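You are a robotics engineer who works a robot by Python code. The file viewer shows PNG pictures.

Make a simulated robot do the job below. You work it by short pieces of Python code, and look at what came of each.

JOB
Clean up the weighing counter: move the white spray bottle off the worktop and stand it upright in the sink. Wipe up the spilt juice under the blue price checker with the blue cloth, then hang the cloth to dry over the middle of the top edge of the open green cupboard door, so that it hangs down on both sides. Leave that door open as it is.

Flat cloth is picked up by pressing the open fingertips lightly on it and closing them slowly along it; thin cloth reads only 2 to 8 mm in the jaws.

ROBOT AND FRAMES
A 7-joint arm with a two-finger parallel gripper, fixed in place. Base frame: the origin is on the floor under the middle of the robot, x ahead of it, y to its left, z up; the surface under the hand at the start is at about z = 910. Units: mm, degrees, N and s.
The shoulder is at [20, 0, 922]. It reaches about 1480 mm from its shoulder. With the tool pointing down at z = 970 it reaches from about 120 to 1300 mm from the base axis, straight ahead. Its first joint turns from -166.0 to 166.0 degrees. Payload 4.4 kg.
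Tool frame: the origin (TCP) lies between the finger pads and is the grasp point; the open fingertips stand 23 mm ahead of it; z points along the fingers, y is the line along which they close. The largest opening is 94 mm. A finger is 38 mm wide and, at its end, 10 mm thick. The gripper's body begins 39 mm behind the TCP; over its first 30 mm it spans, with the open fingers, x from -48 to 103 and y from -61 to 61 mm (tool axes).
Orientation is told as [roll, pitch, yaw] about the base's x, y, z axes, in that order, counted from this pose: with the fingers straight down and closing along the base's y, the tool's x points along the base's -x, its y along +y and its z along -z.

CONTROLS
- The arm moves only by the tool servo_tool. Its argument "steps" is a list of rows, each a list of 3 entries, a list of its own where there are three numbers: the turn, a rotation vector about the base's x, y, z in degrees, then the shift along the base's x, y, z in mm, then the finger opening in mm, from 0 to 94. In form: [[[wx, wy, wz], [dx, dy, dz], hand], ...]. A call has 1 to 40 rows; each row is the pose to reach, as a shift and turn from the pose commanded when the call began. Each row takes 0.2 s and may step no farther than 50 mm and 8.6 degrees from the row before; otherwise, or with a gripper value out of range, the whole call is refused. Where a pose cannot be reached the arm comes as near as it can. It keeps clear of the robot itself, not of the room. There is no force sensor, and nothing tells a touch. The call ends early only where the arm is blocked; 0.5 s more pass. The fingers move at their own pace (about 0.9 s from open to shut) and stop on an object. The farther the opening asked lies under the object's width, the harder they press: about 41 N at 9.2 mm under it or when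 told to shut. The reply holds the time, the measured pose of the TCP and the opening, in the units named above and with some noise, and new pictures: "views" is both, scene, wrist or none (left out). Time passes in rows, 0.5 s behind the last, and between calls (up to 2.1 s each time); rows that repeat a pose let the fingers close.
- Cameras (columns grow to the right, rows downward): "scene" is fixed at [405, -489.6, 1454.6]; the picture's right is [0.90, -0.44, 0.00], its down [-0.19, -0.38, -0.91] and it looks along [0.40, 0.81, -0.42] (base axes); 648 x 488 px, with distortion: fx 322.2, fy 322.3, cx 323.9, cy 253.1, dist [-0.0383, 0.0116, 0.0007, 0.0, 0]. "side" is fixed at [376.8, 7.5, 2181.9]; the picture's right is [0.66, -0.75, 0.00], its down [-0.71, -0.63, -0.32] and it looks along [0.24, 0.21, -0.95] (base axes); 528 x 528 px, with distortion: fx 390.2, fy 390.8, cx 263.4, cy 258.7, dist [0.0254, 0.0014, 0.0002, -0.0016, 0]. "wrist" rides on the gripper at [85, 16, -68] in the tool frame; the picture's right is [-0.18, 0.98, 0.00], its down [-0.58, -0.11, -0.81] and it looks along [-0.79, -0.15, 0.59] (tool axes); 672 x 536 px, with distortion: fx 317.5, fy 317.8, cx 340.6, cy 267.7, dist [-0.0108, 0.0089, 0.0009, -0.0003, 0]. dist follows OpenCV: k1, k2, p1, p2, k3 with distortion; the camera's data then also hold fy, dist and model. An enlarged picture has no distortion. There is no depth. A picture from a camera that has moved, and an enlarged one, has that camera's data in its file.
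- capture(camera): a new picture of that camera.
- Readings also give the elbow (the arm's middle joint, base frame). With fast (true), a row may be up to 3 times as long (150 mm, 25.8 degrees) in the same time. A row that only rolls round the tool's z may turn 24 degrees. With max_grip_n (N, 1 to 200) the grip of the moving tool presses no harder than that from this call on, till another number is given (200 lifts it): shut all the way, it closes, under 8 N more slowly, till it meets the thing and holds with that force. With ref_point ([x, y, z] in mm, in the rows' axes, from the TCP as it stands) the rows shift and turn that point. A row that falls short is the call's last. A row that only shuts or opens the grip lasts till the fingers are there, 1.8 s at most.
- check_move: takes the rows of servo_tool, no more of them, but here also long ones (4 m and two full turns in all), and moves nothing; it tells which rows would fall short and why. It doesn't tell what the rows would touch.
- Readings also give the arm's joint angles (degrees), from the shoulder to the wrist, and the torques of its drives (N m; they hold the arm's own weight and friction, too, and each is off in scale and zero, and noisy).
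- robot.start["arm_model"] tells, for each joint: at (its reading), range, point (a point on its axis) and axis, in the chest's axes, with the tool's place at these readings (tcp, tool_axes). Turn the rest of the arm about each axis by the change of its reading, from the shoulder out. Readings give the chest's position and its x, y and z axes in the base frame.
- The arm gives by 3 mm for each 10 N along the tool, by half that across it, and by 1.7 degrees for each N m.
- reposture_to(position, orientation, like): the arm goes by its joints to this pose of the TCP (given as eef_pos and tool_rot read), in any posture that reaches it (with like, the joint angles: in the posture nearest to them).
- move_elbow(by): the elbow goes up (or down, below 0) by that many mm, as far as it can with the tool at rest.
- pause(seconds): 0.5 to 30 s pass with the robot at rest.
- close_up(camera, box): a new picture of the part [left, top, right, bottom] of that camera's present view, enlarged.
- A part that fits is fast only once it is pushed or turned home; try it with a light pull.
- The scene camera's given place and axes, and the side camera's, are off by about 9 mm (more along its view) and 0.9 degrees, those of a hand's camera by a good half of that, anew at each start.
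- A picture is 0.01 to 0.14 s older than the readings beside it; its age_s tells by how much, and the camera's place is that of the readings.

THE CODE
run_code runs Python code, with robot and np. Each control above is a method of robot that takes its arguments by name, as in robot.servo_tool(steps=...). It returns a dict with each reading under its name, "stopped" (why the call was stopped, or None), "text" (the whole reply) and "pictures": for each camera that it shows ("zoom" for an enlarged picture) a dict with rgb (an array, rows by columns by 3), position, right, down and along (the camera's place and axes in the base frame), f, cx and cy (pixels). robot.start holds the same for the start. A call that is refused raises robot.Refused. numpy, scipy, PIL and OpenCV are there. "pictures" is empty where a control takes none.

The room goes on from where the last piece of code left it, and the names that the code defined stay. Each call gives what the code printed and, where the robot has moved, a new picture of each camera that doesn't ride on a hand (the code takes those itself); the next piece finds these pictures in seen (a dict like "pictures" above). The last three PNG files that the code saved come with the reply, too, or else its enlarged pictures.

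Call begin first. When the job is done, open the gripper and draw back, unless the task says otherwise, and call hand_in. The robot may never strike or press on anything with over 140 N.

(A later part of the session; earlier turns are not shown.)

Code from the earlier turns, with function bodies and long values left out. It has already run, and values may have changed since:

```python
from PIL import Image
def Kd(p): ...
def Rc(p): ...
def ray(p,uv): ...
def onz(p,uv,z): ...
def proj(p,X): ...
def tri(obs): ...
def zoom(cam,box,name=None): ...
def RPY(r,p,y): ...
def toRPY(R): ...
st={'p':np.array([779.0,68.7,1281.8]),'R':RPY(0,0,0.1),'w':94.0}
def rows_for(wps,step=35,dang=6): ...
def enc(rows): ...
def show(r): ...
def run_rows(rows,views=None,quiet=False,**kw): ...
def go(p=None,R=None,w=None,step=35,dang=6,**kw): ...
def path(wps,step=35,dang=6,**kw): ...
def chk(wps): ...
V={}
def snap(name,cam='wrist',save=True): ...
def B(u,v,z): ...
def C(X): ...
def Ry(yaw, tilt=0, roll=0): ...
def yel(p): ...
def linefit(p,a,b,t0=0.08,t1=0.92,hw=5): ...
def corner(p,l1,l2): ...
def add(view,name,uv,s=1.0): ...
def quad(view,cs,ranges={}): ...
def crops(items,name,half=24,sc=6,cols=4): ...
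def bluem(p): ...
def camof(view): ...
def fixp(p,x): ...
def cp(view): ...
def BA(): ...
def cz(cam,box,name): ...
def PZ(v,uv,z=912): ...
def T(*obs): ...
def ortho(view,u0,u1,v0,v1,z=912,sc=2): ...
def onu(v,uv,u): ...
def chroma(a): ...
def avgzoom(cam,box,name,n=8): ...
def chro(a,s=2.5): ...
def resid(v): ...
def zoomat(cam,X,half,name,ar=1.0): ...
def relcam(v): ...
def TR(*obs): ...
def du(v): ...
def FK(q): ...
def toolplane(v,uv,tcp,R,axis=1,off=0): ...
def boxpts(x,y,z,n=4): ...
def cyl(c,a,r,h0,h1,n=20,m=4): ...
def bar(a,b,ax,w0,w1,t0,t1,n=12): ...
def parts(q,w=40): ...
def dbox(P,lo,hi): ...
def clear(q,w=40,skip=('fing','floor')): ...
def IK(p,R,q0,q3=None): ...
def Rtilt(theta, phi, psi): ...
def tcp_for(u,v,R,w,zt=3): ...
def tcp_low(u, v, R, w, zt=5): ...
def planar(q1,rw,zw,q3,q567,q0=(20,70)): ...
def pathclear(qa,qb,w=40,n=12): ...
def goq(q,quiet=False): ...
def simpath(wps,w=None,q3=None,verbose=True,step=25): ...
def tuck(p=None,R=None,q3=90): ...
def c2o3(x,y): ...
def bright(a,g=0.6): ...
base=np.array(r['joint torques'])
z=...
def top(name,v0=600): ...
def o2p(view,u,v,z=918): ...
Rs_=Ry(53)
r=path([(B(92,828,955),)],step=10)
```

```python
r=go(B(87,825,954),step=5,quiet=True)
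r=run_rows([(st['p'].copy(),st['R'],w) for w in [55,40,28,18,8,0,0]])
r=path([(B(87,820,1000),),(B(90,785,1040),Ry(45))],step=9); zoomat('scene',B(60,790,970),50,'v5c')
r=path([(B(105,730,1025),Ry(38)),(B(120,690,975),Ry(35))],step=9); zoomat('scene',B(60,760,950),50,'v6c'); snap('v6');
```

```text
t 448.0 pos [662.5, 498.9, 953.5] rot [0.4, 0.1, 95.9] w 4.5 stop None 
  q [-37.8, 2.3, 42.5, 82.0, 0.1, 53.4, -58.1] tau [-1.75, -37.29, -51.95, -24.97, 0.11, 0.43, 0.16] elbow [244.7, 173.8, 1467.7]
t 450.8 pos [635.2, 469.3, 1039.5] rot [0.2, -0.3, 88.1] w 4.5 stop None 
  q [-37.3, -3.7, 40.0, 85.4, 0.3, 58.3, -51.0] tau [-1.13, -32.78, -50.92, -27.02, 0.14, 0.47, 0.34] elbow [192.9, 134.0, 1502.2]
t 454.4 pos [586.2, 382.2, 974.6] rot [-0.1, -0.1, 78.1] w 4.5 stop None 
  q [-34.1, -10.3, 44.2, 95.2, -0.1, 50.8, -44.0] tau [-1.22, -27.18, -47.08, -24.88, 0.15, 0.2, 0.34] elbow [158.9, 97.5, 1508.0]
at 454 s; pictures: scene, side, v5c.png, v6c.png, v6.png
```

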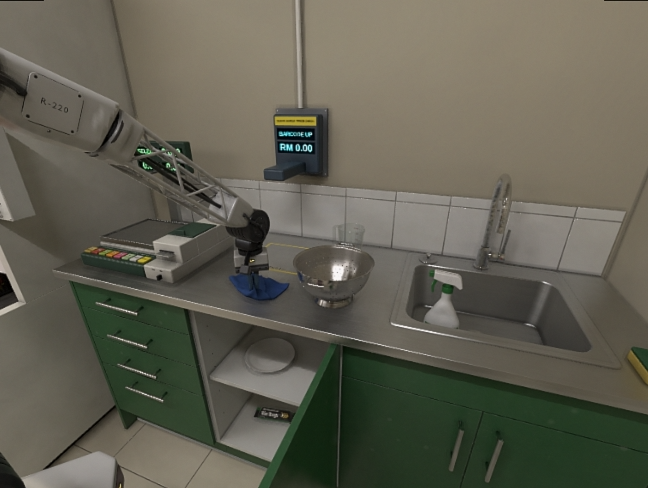

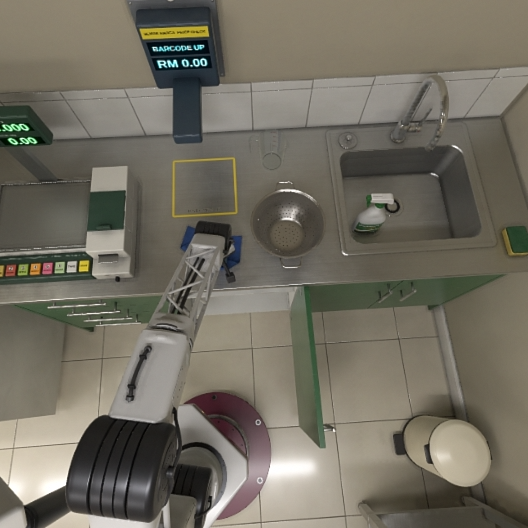

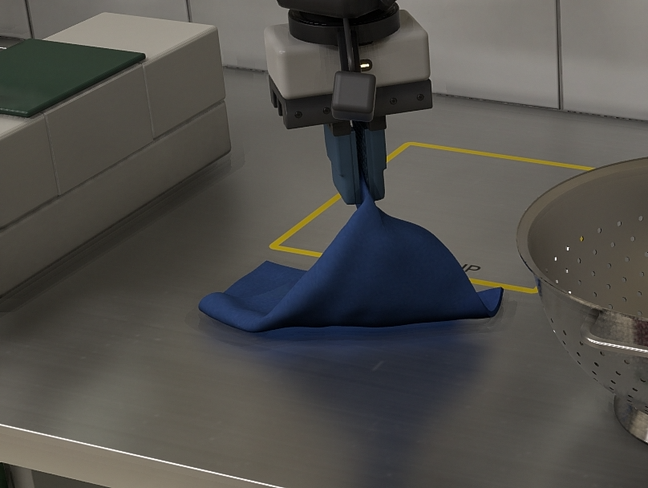

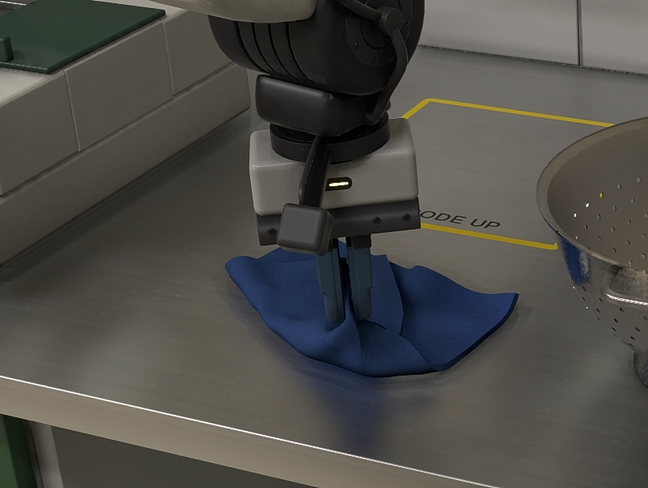

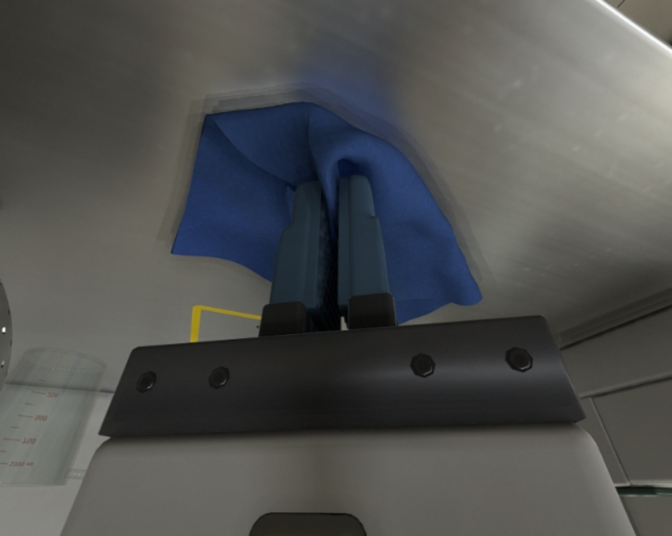

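```python
wps=[(B(120,685,995),Ry(35,30)),(B(128,668,990),Ry(35,62))]
chk(wps)
r=path(wps,step=8,dang=5); zoomat('scene',B(80,730,960),50,'v7c')
r=path([(B(135,650,972),)],step=8); zoomat('scene',B(80,730,960),50,'v8c'); snap('v8');
```

```text
every row is in reach
t 457.4 pos [576.1, 361.3, 990.3] rot [-0.5, -61.8, 78.0] w 4.5 stop None 
  q [-21.8, -35.9, 74.1, 91.2, 86.1, 47.0, -119.3] tau [-2.38, -16.5, -49.75, -26.2, 0.99, 0.86, 0.3] elbow [68.1, 16.9, 1429.8]
t 458.6 pos [567.2, 344.6, 971.1] rot [-0.5, -61.8, 78.0] w 4.5 stop None 
  q [-20.5, -37.0, 75.5, 92.4, 86.6, 47.9, -121.3] tau [-1.36, -15.67, -50.59, -24.9, 0.99, 1.08, 0.37] elbow [61.2, 16.6, 1426.1]
at 459 s; pictures: scene, side, v7c.png, v8c.png, v8.png
```

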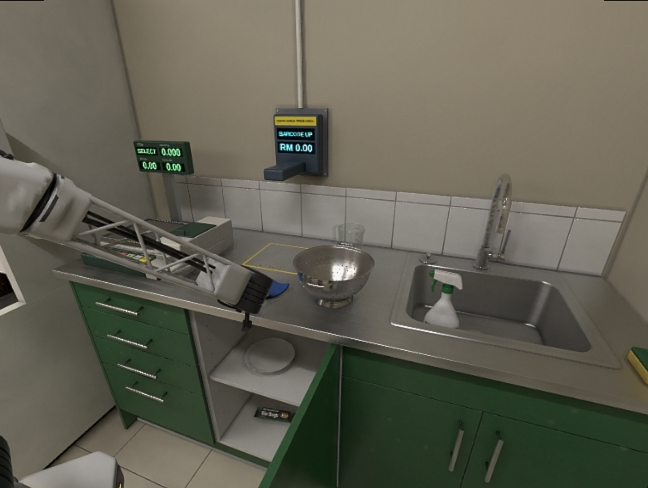

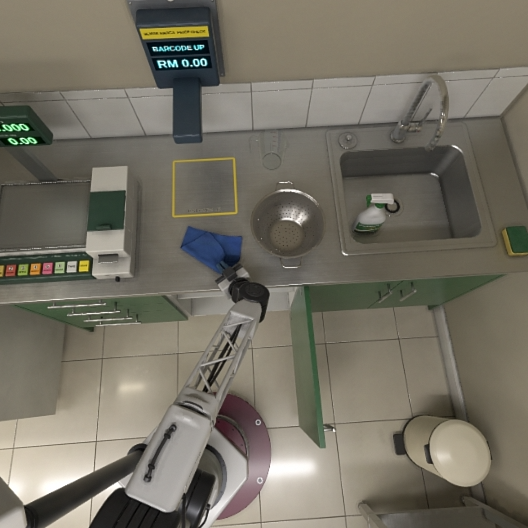

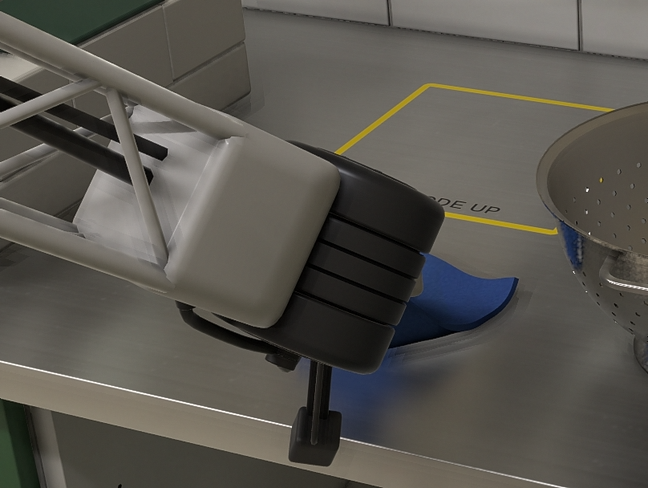

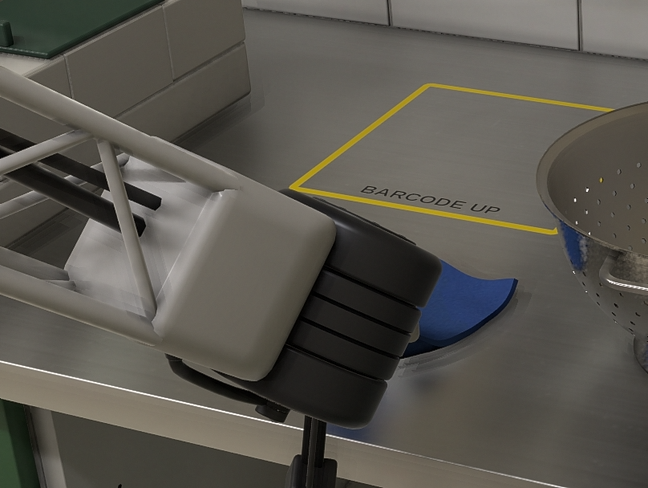

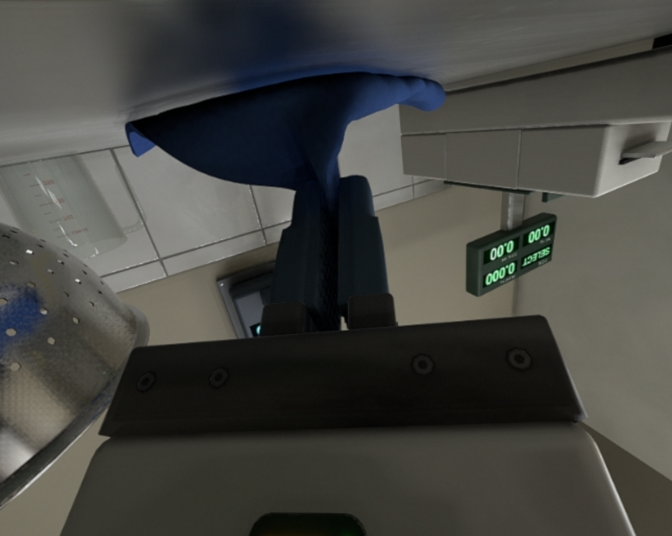

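```python
zoomat('side',B(80,730,930),45,'v8s')
r=path([(B(148,628,962),)],step=7); zoomat('side',B(80,730,930),45,'v9s'); snap('v9');
```

```text
t 459.7 pos [559.4, 320.0, 962.8] rot [-0.5, -61.8, 78.0] w 4.5 stop None 
  q [-18.3, -38.4, 76.2, 94.0, 86.1, 49.5, -122.7] tau [-1.85, -14.28, -49.21, -24.83, 0.96, 0.87, 0.37] elbow [54.5, 10.3, 1425.3]
at 460 s; pictures: scene, side, v8s.png, v9s.png, v9.png
```

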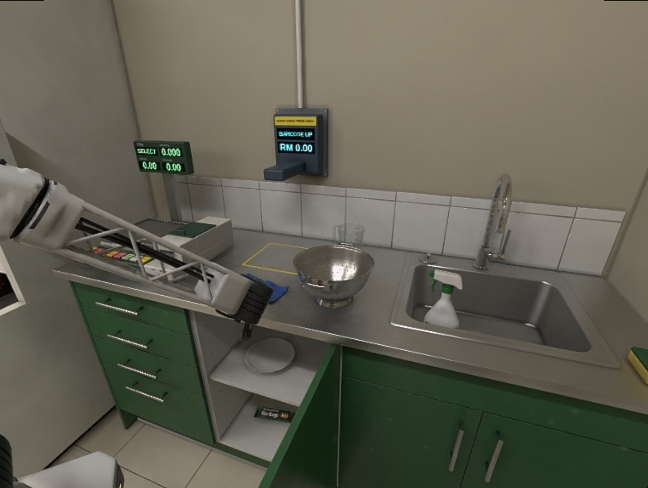

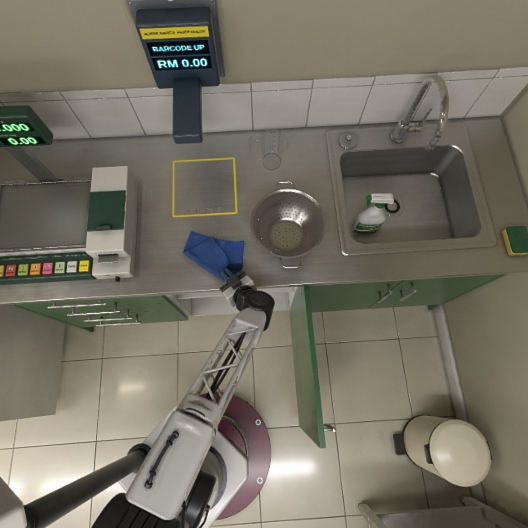

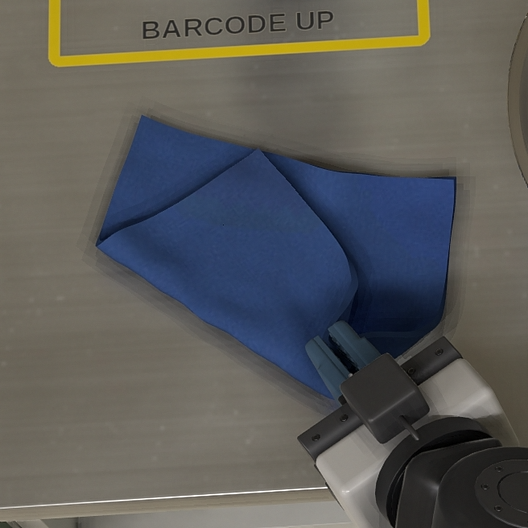

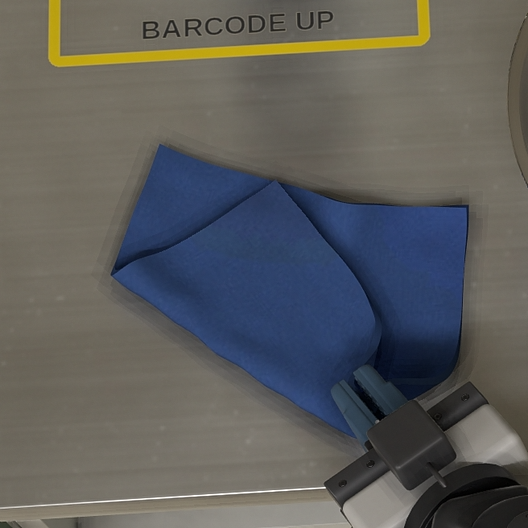

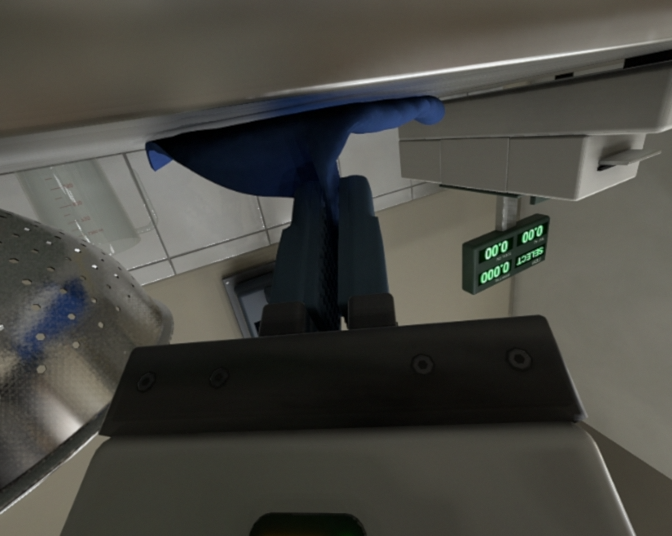

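```python
r=run_rows([(st['p'].copy(),st['R'],w) for w in [10,22,40,65]],quiet=True)
r=path([(B(165,600,985),None,70),(B(150,590,1060),Ry(25,40)),(B(80,640,1130),Ry(10,0),90),(B(60,690,1150),Ry(0,-25))],step=20,dang=7)
top('w1',560)
```

```text
t 471.1 pos [544.5, 427.2, 1149.5] rot [-0.3, 24.9, 43.1] w 90.7 stop None 
  q [-39.6, -3.7, 29.7, 90.3, -1.8, 88.6, -3.1] tau [-0.96, -29.91, -46.73, -27.46, 0.19, 1.03, 0.22] elbow [149.9, 109.1, 1541.7]
at 471 s; pictures: scene, side, c.png, w1c.png
```

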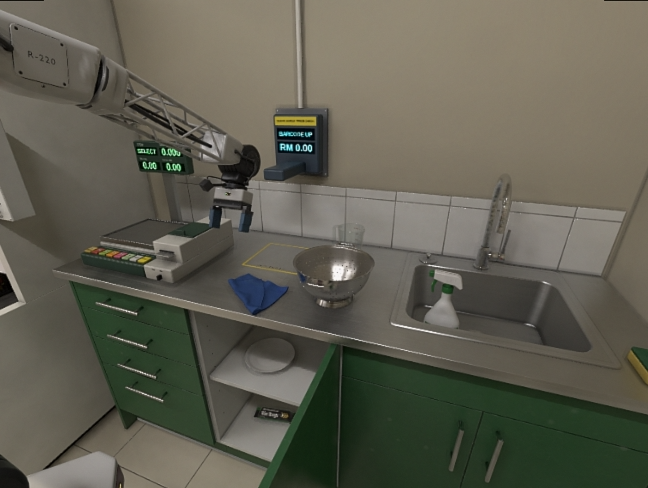

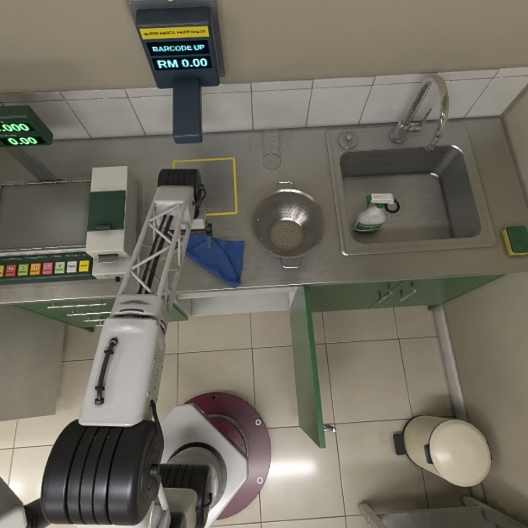

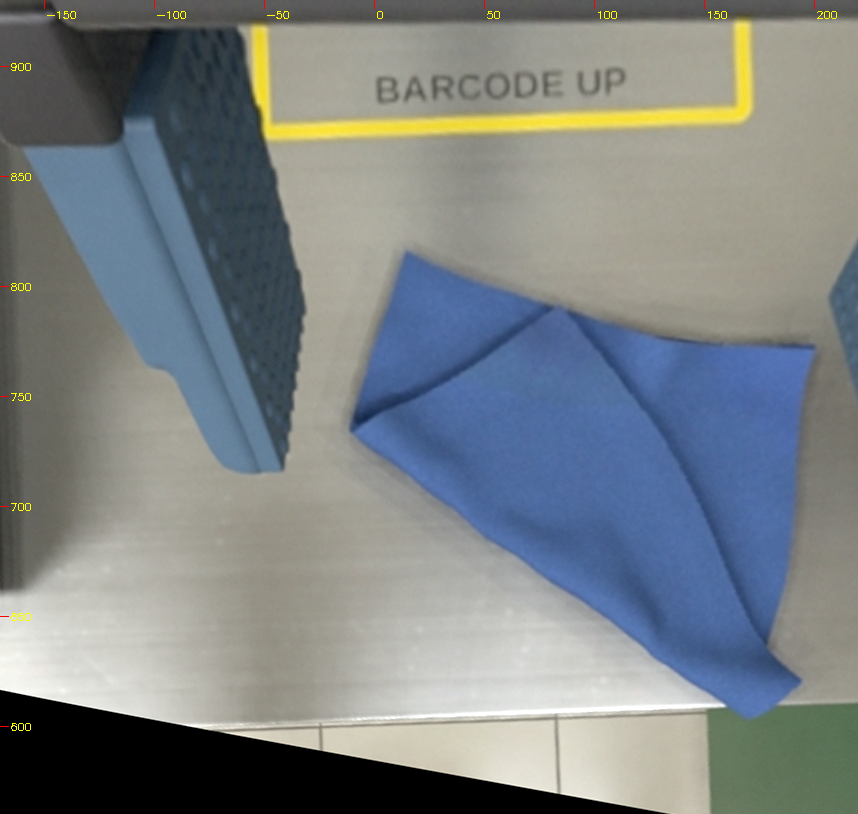

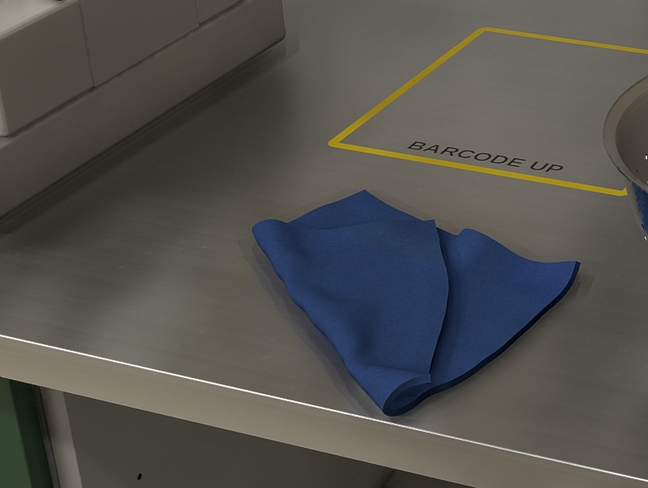

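```python
r=path([(B(90,700,1060),Ry(20,0)),(B(120,690,985),Ry(40,0))],step=20,dang=8); snap('w2')
r=path([(B(95,700,985),Ry(100,8))],step=20,dang=8); snap('w3'); print(C(V['w3']['position']))
zoomat('scene',B(130,700,920),41,'w3c');
```

```text
t 473.6 pos [586.6, 381.9, 985.8] rot [0.3, 0.0, 83.0] w 90.7 stop None 
  q [-33.9, -7.9, 39.2, 98.2, 0.3, 50.6, -49.3] tau [-1.97, -27.8, -45.65, -24.49, 0.0, 0.23, 0.21] elbow [161.2, 94.1, 1522.1]
t 475.7 pos [576.5, 407.8, 985.4] rot [0.1, -8.2, 143.1] w 90.7 stop None 
  q [-34.2, -6.7, 39.2, 96.6, 9.5, 54.0, -114.7] tau [-1.01, -29.5, -46.85, -24.56, 0.24, 0.61, 0.07] elbow [174.7, 105.6, 1517.7]
[ 190.6  702.8 1040.9]
at 476 s; pictures: scene, side, w2.png, w3.png, w3c.png
```

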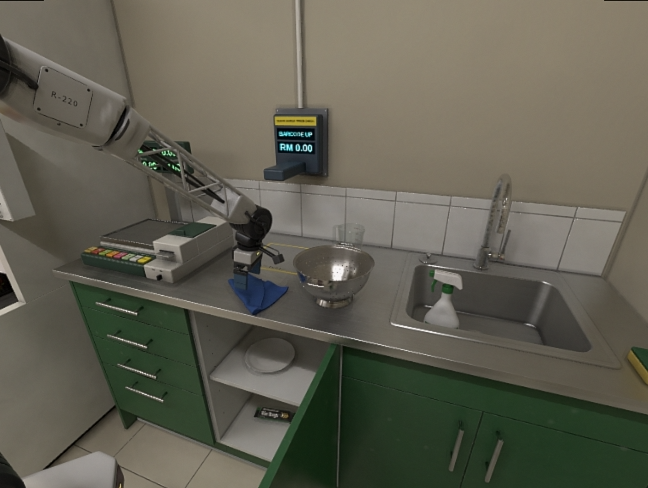

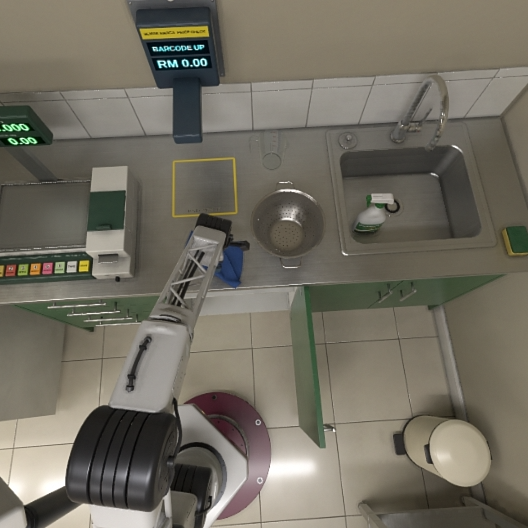

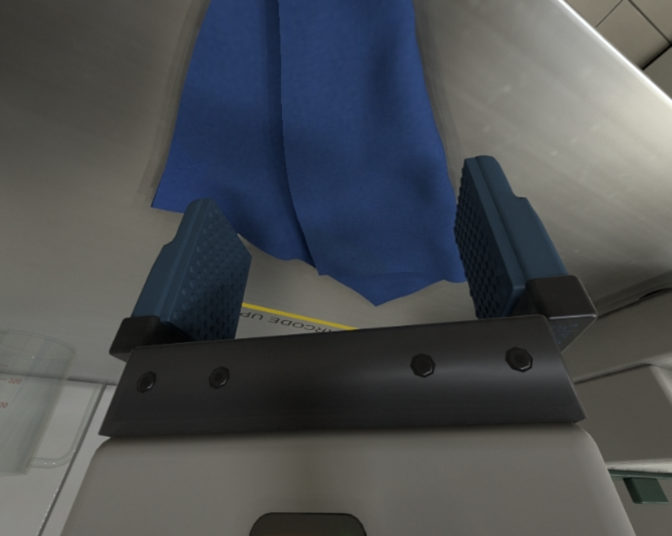

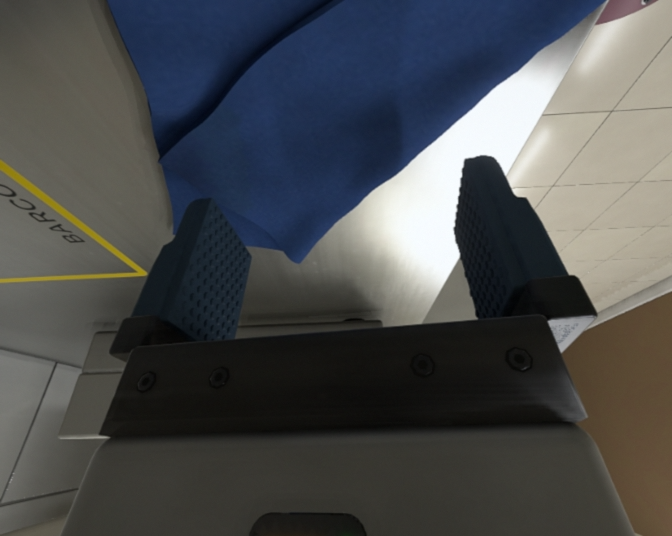

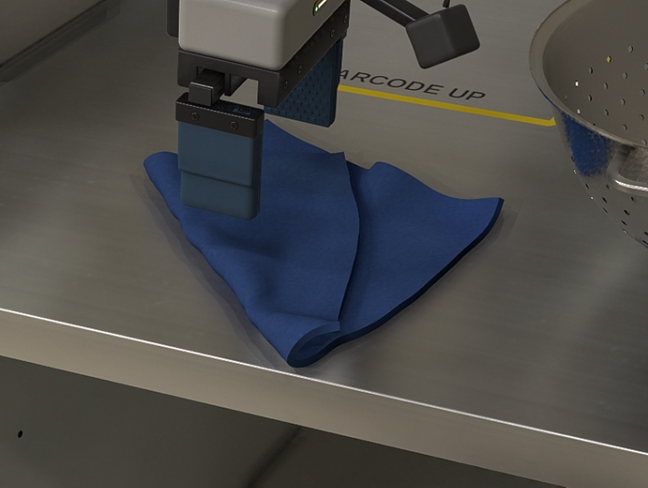

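```python
e2=[(278,0),(279,50),(281,100),(284,150),(290,200),(303,243),(319,275)]
e3=[(345,0),(300,28),(262,57),(232,88),(205,122),(180,143),(160,159)]
for z in [918,922,926]:
    print(z,[PZ('w2',uv,z)[:2] for uv in e2]); print('   ',[PZ('w3',uv,z)[:2] for uv in e3])
print('A',T(('w2',(319,275)),('w3',(160,159)),('w3c',(344,153))))
print('B',T(('w1',o2p('w1',194,620)),('w3c',(339,322))))
r=path([(B(95,700,1000),Ry(60,0))],step=20,dang=8)
```

```text
918 [array([167.5, 650.7]), array([161.9, 664.8]), array([154.4, 682.4]), array([144.4, 704.7]), array([129.5, 733.8]), array([107.4, 765.3]), array([ 81.2, 794.3])]
    [array([144.8, 698.7]), array([137.1, 714.2]), array([127.9, 729.4]), array([116.4, 744.1]), array([101.1, 760.8]), array([ 90.1, 776.9]), array([ 80.7, 791.1])]
922 [array([167.5, 649.5]), array([162. , 663.2]), array([154.8, 680.3]), array([145., 702.]), array([130.6, 730.2]), array([109.1, 760.8]), array([ 83.6, 789. ])]
    [array([146.4, 698.8]), array([139. , 713.9]), array([130.1, 728.6]), array([118.9, 742.8]), array([104.1, 758.9]), array([ 93.5, 774.5]), array([ 84.4, 788.3])]
926 [array([167.4, 648.3]), array([162.1, 661.7]), array([155.1, 678.2]), array([145.7, 699.3]), array([131.6, 726.6]), array([110.8, 756.3]), array([ 86.1, 783.7])]
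    [array([148., 699.]), array([140.8, 713.5]), array([132.2, 727.7]), array([121.4, 741.5]), array([107.1, 757.1]), array([ 96.9, 772.1]), array([ 88.1, 785.5])]
A (array([ 84.2, 788.6, 922. ]), [0.5, 0.3, 0.4])
B (array([185.2, 621. , 936.9]), [0.2, 0.2])
t 477.4 pos [578.3, 407.9, 998.9] rot [0.3, -0.1, 102.9] w 90.7 stop None 
  q [-36.1, -7.4, 38.0, 97.6, 0.2, 51.9, -66.8] tau [-2.4, -28.88, -47.09, -25.56, 0.2, 0.27, 0.3] elbow [158.4, 98.9, 1524.1]
at 477 s; pictures: scene, side
```

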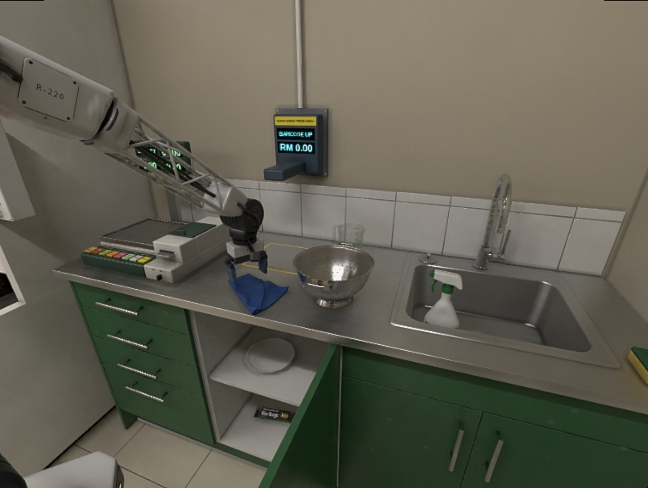

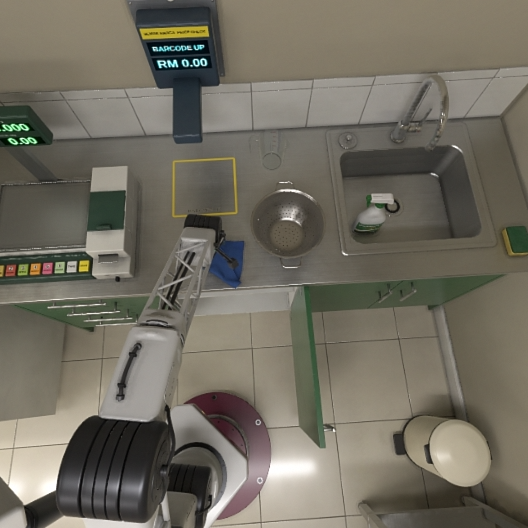

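```python
nn=np.array([np.cos(np.radians(26)),np.sin(np.radians(26))]); mid=np.array([142,708.])
Re=Ry(26); c=mid-18*nn
r=path([(B(*c,990),Re,48),(B(*c,950),Re,48)],step=12,dang=8,quiet=True); base=np.array(r['joint torques'])
for z in [944,941.5,940]:
    r=go(B(*c,z),step=4,quiet=True); tq=np.array(r['joint torques']); print(z,C(r['eef_pos']),r['tool_rot'],(tq-base)[1:6])
snap('x1')
rows=[]
for w in [43,38,33,28,23]:
    rows.append((rows[-1][0] if rows else st['p'].copy(),Re,w)); rows.append((B(*(c-nn*(48-w)/2),940),Re,w))
r=run_rows(rows); snap('x2'); zoomat('scene',B(120,700,930),41,'x2c');
```

```text
944 [126.9 700.9 944.3] [0.2, 0.0, 69.1] [ 0.7  0.   0.6 -0.   0. ]
941.5 [126.3 700.1 941.4] [0.2, 0.0, 69.1] [ 1.7  1.   0.5  0.  -0.1]
940 [126.5 700.6 940.8] [0.2, 0.0, 69.1] [ 1.9  1.5  1.7  0.  -0.2]
t 498.7 pos [587.2, 389.8, 941.0] rot [0.2, 0.1, 69.1] w 22.7 stop None 
  q [-34.5, -5.6, 40.2, 98.6, 0.3, 46.9, -34.8] tau [-2.02, -28.58, -45.23, -22.69, 0.27, 0.2, 0.34] elbow [184.7, 112.5, 1510.7]
at 499 s; pictures: scene, side, x1.png, x2.png, x2c.png
```

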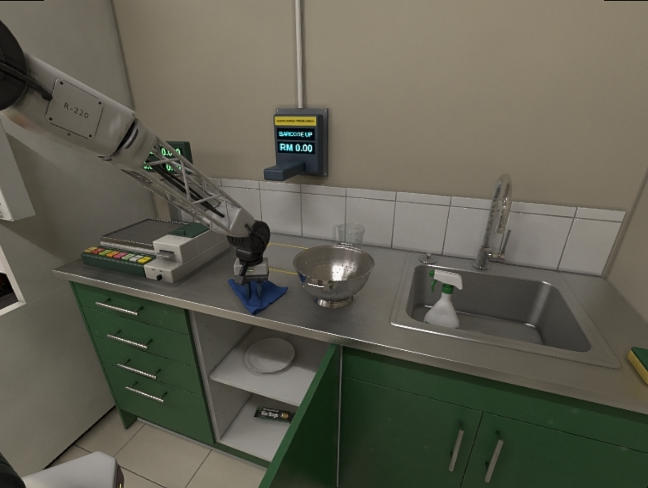

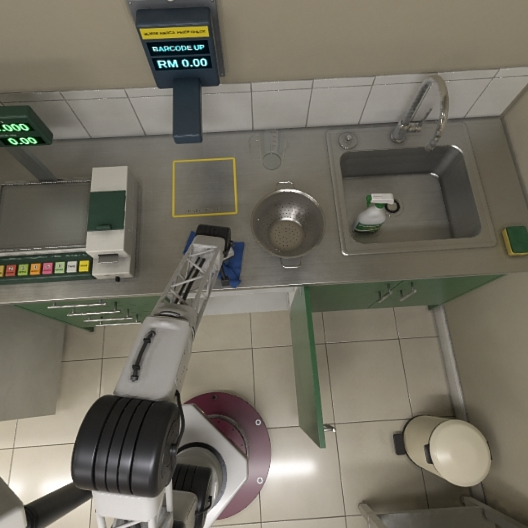

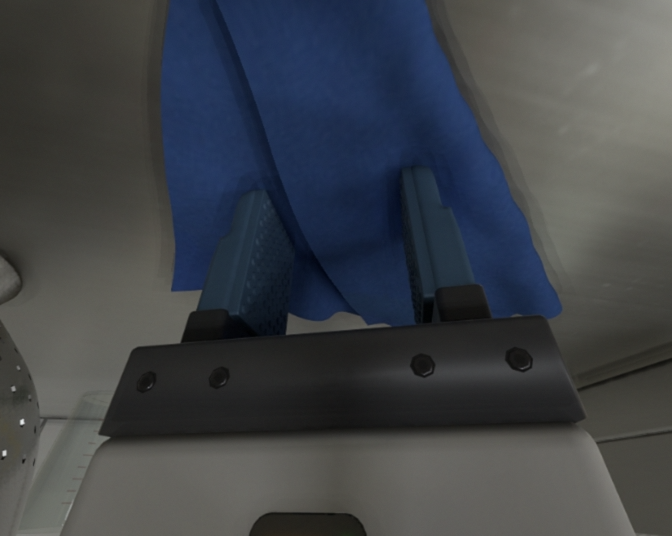

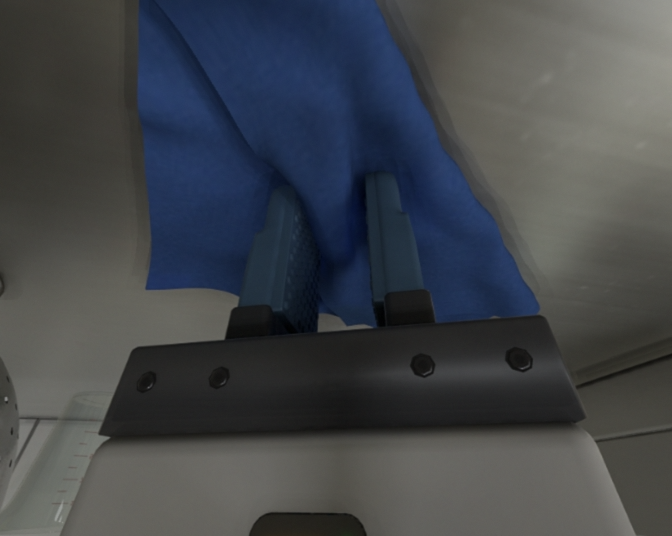

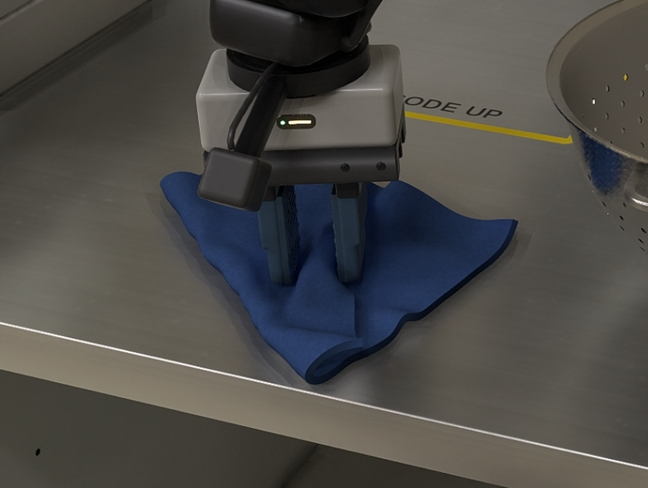

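```python
c2=c-nn*(48-23)/2
rows=[(B(*c2,942),Re,23)]
for w in [18,13,8,0,0]:
    rows.append((rows[-1][0],Re,w))
r=run_rows(rows); snap('x3',save=False)
r=path([(B(*(c2-nn*10),975),)],step=7); snap('x4'); zoomat('scene',B(110,700,950),41,'x4c');
```

```text
t 500.9 pos [586.1, 390.8, 942.8] rot [0.0, 0.0, 69.2] w 5.1 stop None 
  q [-34.6, -5.6, 40.1, 98.5, 0.1, 46.9, -34.7] tau [-1.36, -28.51, -45.27, -23.55, -0.09, 0.26, 0.27] elbow [183.1, 109.9, 1511.5]
t 502.3 pos [576.5, 392.3, 974.7] rot [0.0, 0.0, 69.2] w 5.0 stop None 
  q [-35.2, -7.3, 38.8, 99.1, 0.0, 49.4, -34.0] tau [-1.68, -28.33, -46.36, -24.88, 0.25, 0.29, 0.24] elbow [162.7, 98.8, 1519.1]
at 502 s; pictures: scene, side, x4.png, x4c.png
```

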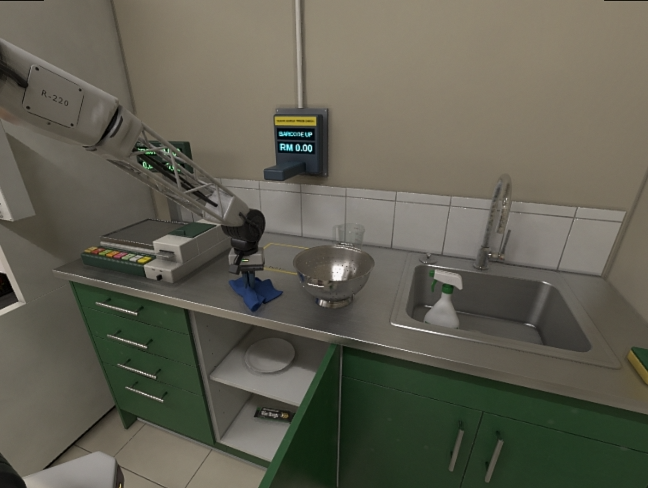

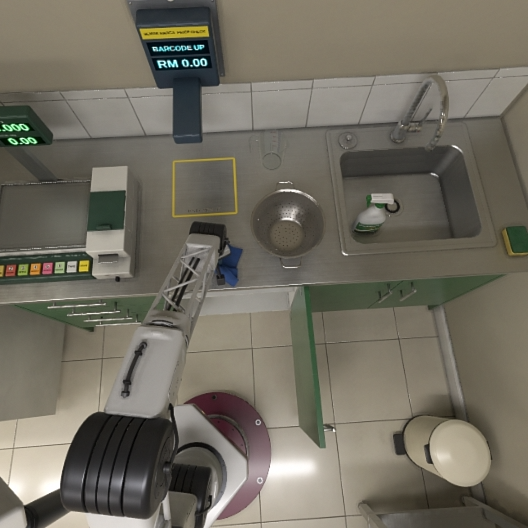

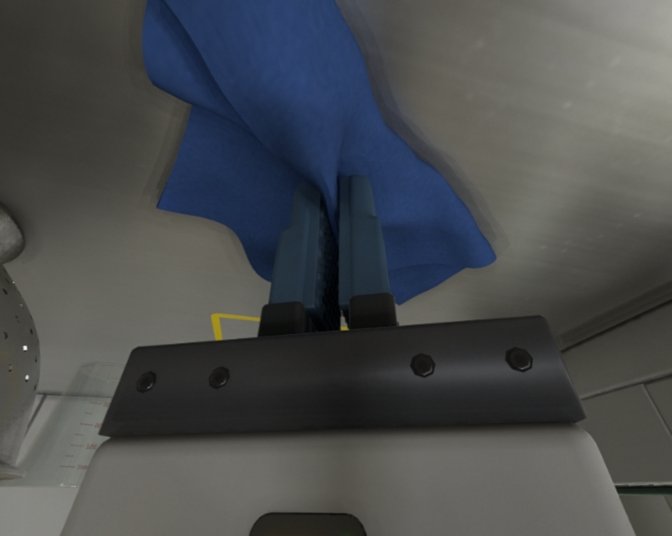

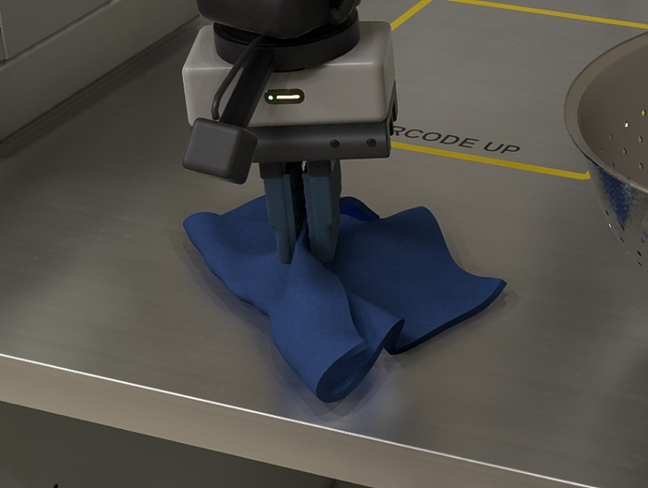

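```python
r=path([(B(70,720,1030),),(B(50,740,1120),)],step=10); robot.pause(seconds=3); snap('x5'); zoomat('scene',B(50,740,1020),45,'x5c');
```

```text
t 506.5 pos [576.4, 468.6, 1119.3] rot [0.0, 0.0, 69.2] w 5.0 stop None 
  q [-40.2, -6.4, 31.7, 92.4, 0.0, 62.2, -29.0] tau [-0.6, -28.06, -46.99, -28.27, 0.18, 0.38, 0.16] elbow [136.8, 98.9, 1540.4]
at 510 s; pictures: scene, side, x5.png, x5c.png
```

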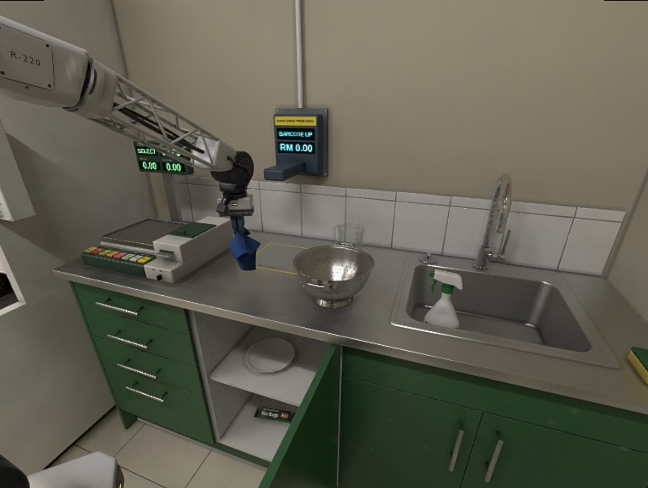

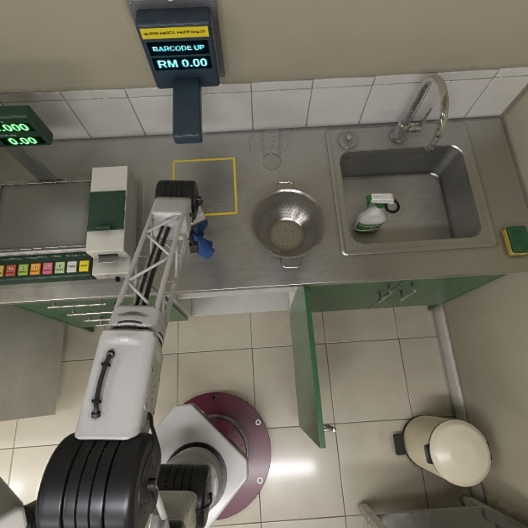

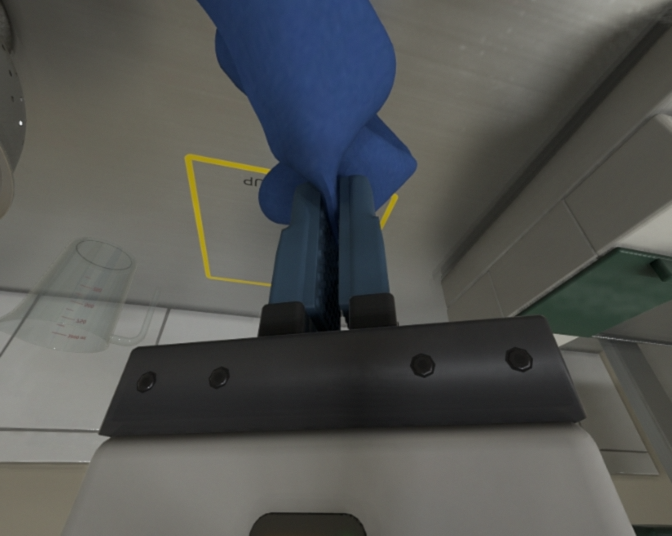

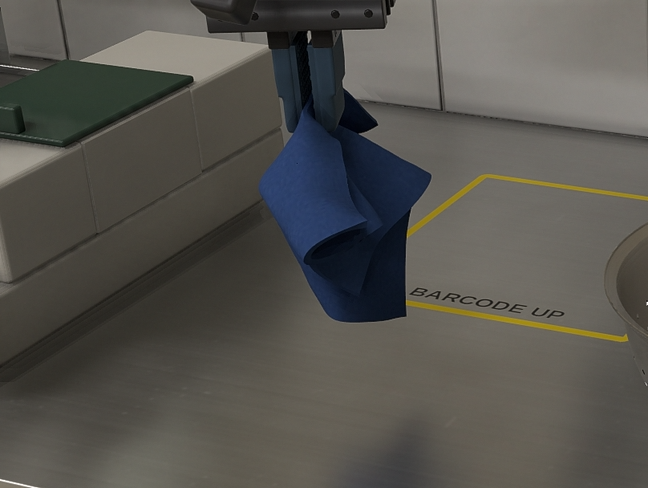

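```python
r=path([(B(40,770,1085),)],step=10,quiet=True)
r=run_rows([(st['p'].copy(),st['R'],0)]*3,max_grip_n=1.5); r=robot.pause(seconds=4); show(r)
z1=zoomat('scene',B(40,770,1000),42,'tmp')['rgb']
r=run_rows([(st['p'].copy(),st['R'],0)]*3,max_grip_n=1); r=robot.pause(seconds=8); show(r)
z2=zoomat('scene',B(40,770,1000),42,'tmp')['rgb']
Image.fromarray(np.hstack([z1[:,130:520],z2[:,130:520]])).save('c.png'); snap('x6');
```

```text
t 512.2 pos [592.2, 495.9, 1084.6] rot [0.0, 0.0, 69.2] w 7.8 stop None 
  q [-40.9, -3.1, 32.5, 90.5, 0.0, 60.0, -28.3] tau [-1.82, -31.89, -48.01, -27.81, 0.03, 0.16, 0.26] elbow [165.0, 123.1, 1533.2]
t 516.3 pos [592.2, 495.9, 1084.5] rot [0.0, 0.0, 69.2] w 7.8 stop None 
  q [-40.9, -3.1, 32.5, 90.5, 0.0, 60.0, -28.3] tau [-1.34, -31.88, -48.24, -27.54, 0.08, 0.29, 0.22] elbow [165.0, 123.1, 1533.2]
t 516.9 pos [592.2, 495.9, 1084.4] rot [0.0, 0.0, 69.2] w 7.7 stop None 
  q [-40.9, -3.1, 32.5, 90.5, 0.0, 60.0, -28.3] tau [-1.06, -32.21, -48.67, -27.83, 0.13, 0.23, 0.25] elbow [165.0, 123.1, 1533.2]
t 524.9 pos [592.2, 495.9, 1084.3] rot [0.0, 0.0, 69.2] w 7.7 stop None 
  q [-40.9, -3.0, 32.5, 90.5, 0.0, 60.0, -28.3] tau [-1.33, -31.61, -49.03, -27.15, 0.12, 0.45, 0.29] elbow [165.0, 123.1, 1533.2]
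at 525 s; pictures: scene, side, tmp.png, c.png, x6.png
```

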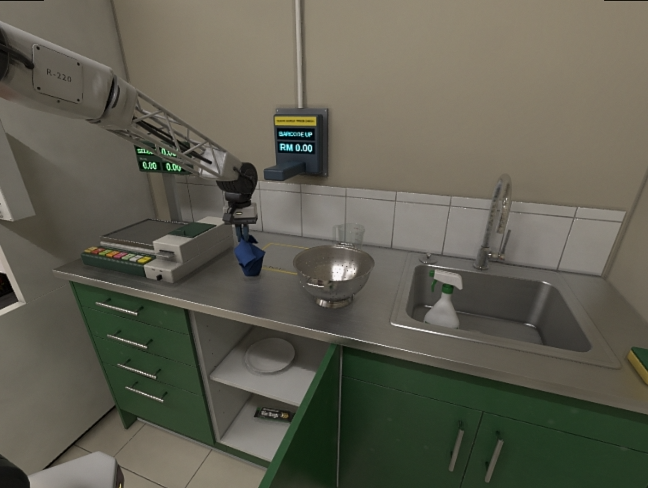

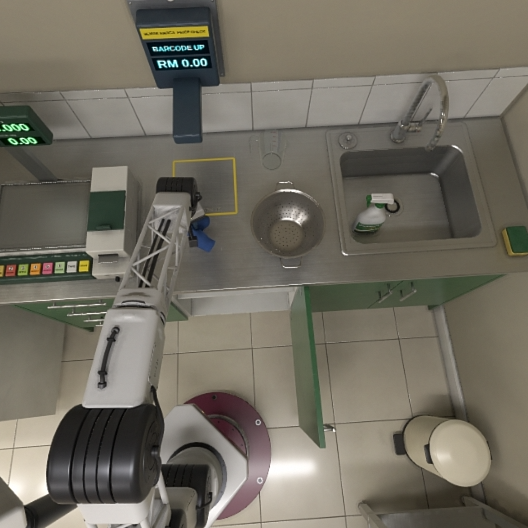

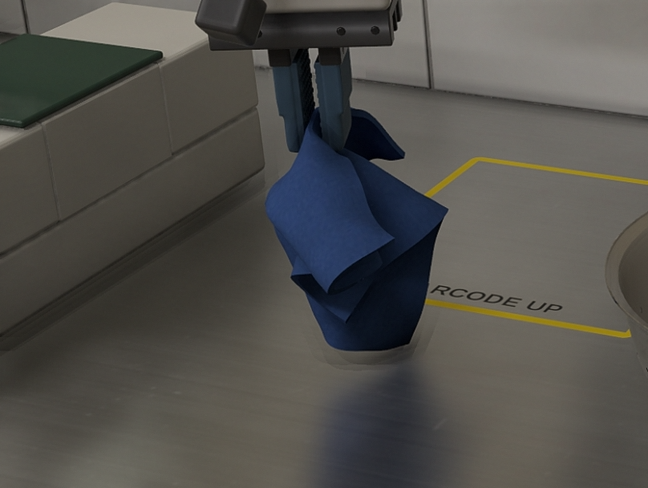

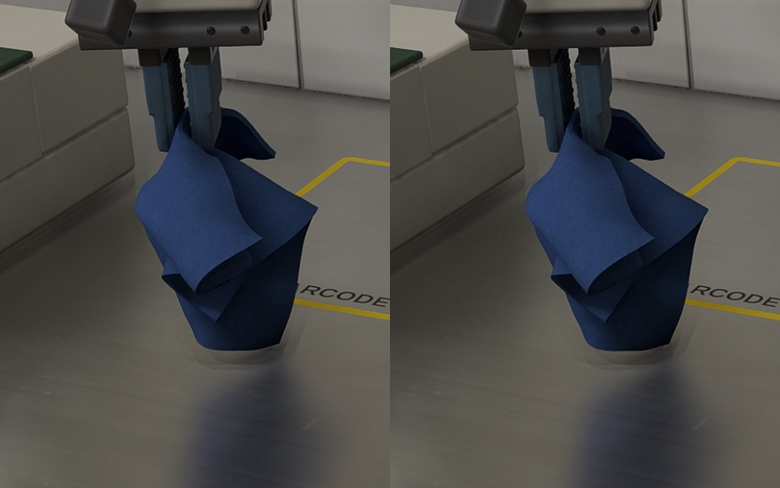

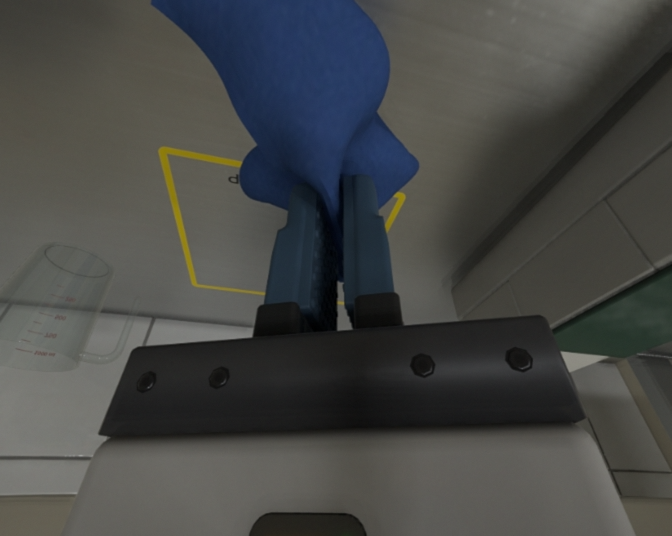

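```python
r=run_rows([(st['p'].copy(),st['R'],9.5)]*2); r=robot.pause(seconds=2); show(r)
zoomat('scene',B(40,770,1000),42,'x7c'); snap('x7');
```

```text
t 526.6 pos [590.2, 495.0, 1082.9] rot [0.0, 0.1, 69.2] w 12.0 stop None 
  q [-41.0, -3.1, 32.5, 90.5, 0.0, 60.0, -28.2] tau [-1.55, -32.49, -48.09, -27.36, 0.07, 0.27, 0.15] elbow [165.0, 123.1, 1533.2]
t 528.6 pos [590.2, 495.0, 1082.9] rot [0.0, 0.1, 69.2] w 7.8 stop None 
  q [-41.0, -3.1, 32.5, 90.5, 0.0, 60.0, -28.2] tau [-1.5, -32.51, -47.72, -27.45, 0.18, 0.29, 0.28] elbow [165.0, 123.1, 1533.2]
at 529 s; pictures: scene, side, x7c.png, x7.png
```

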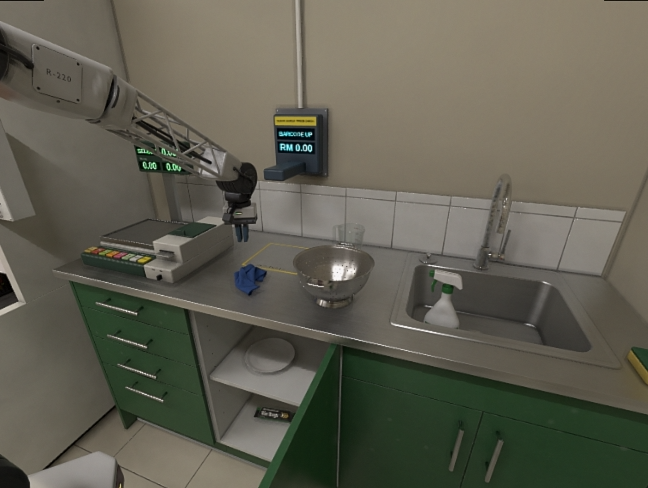

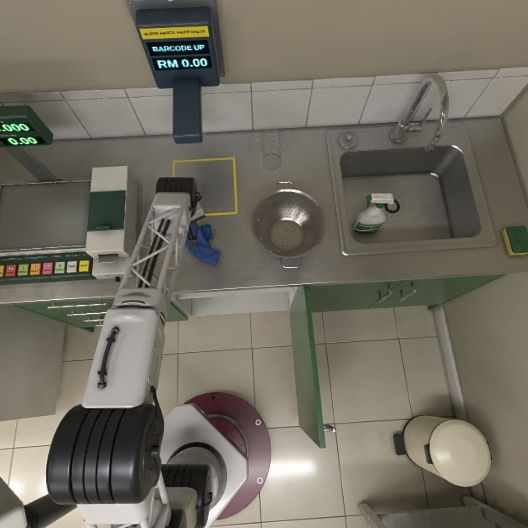

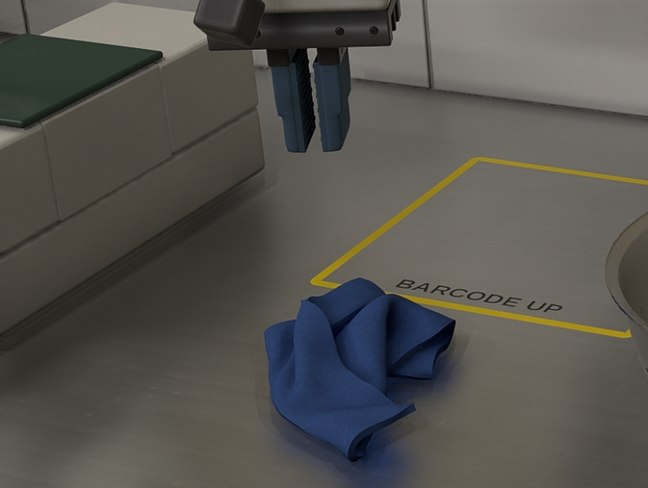

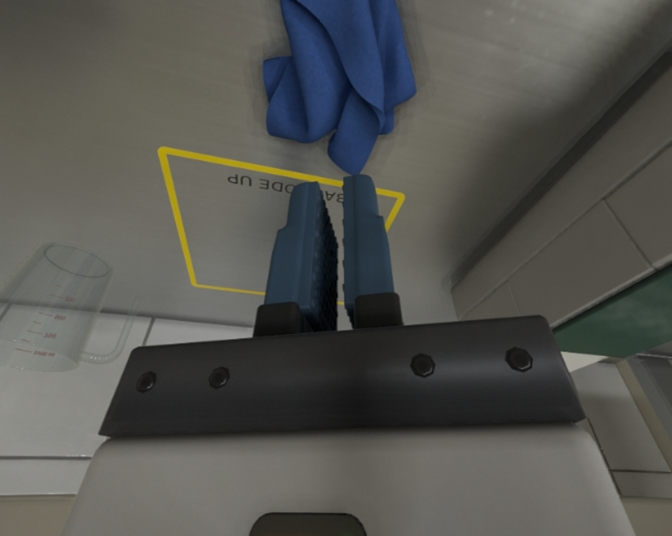

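```python
r=path([(B(30,720,1130),Ry(0,-25),90)],step=20,dang=8,max_grip_n=200)
snap('y1',save=False); c=proj(cp('y1'),B(45,760,935))[0]; cz('wrist',[int(c[0]-125),int(c[1]-100),int(c[0]+125),int(c[1]+100)],'y1z')
Image.fromarray(bright(ortho('y1z',-60,150,650,870,z=935,sc=3.6),0.8)).save('c.png')
r=path([(B(20,750,1050),Ry(75,0))],step=20,dang=8); snap('y2',save=False); Image.fromarray(bright(V['y2']['rgb'],.8)).save('y2.png')
r=path([(B(60,770,1050),Ry(-80,0))],step=20,dang=8); snap('y3',save=False); Image.fromarray(bright(V['y3']['rgb'],.8)).save('y3.png')
```

```text
t 530.1 pos [546.4, 469.5, 1130.3] rot [0.1, 25.0, 43.1] w 90.0 stop None 
  q [-41.8, 0.1, 28.2, 89.2, -0.4, 87.5, -1.1] tau [-1.03, -32.0, -46.25, -26.53, 0.25, 0.98, 0.3] elbow [174.6, 137.1, 1534.7]
t 532.5 pos [562.4, 496.1, 1049.0] rot [0.0, 0.0, 117.9] w 90.0 stop None 
  q [-42.5, -4.8, 35.1, 92.8, 0.0, 56.9, -75.4] tau [-1.39, -29.65, -47.68, -26.94, -0.09, 0.28, 0.28] elbow [155.8, 123.7, 1525.0]
t 537.0 pos [605.4, 479.7, 1049.5] rot [-0.1, 0.1, -36.9] w 90.0 stop None 
  q [-39.4, -2.2, 33.7, 91.1, 0.1, 57.5, 76.3] tau [-1.81, -32.78, -48.14, -26.0, 0.09, 0.23, 0.17] elbow [179.9, 133.0, 1522.2]
at 537 s; pictures: scene, side, c.png, y2.png, y3.png
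```

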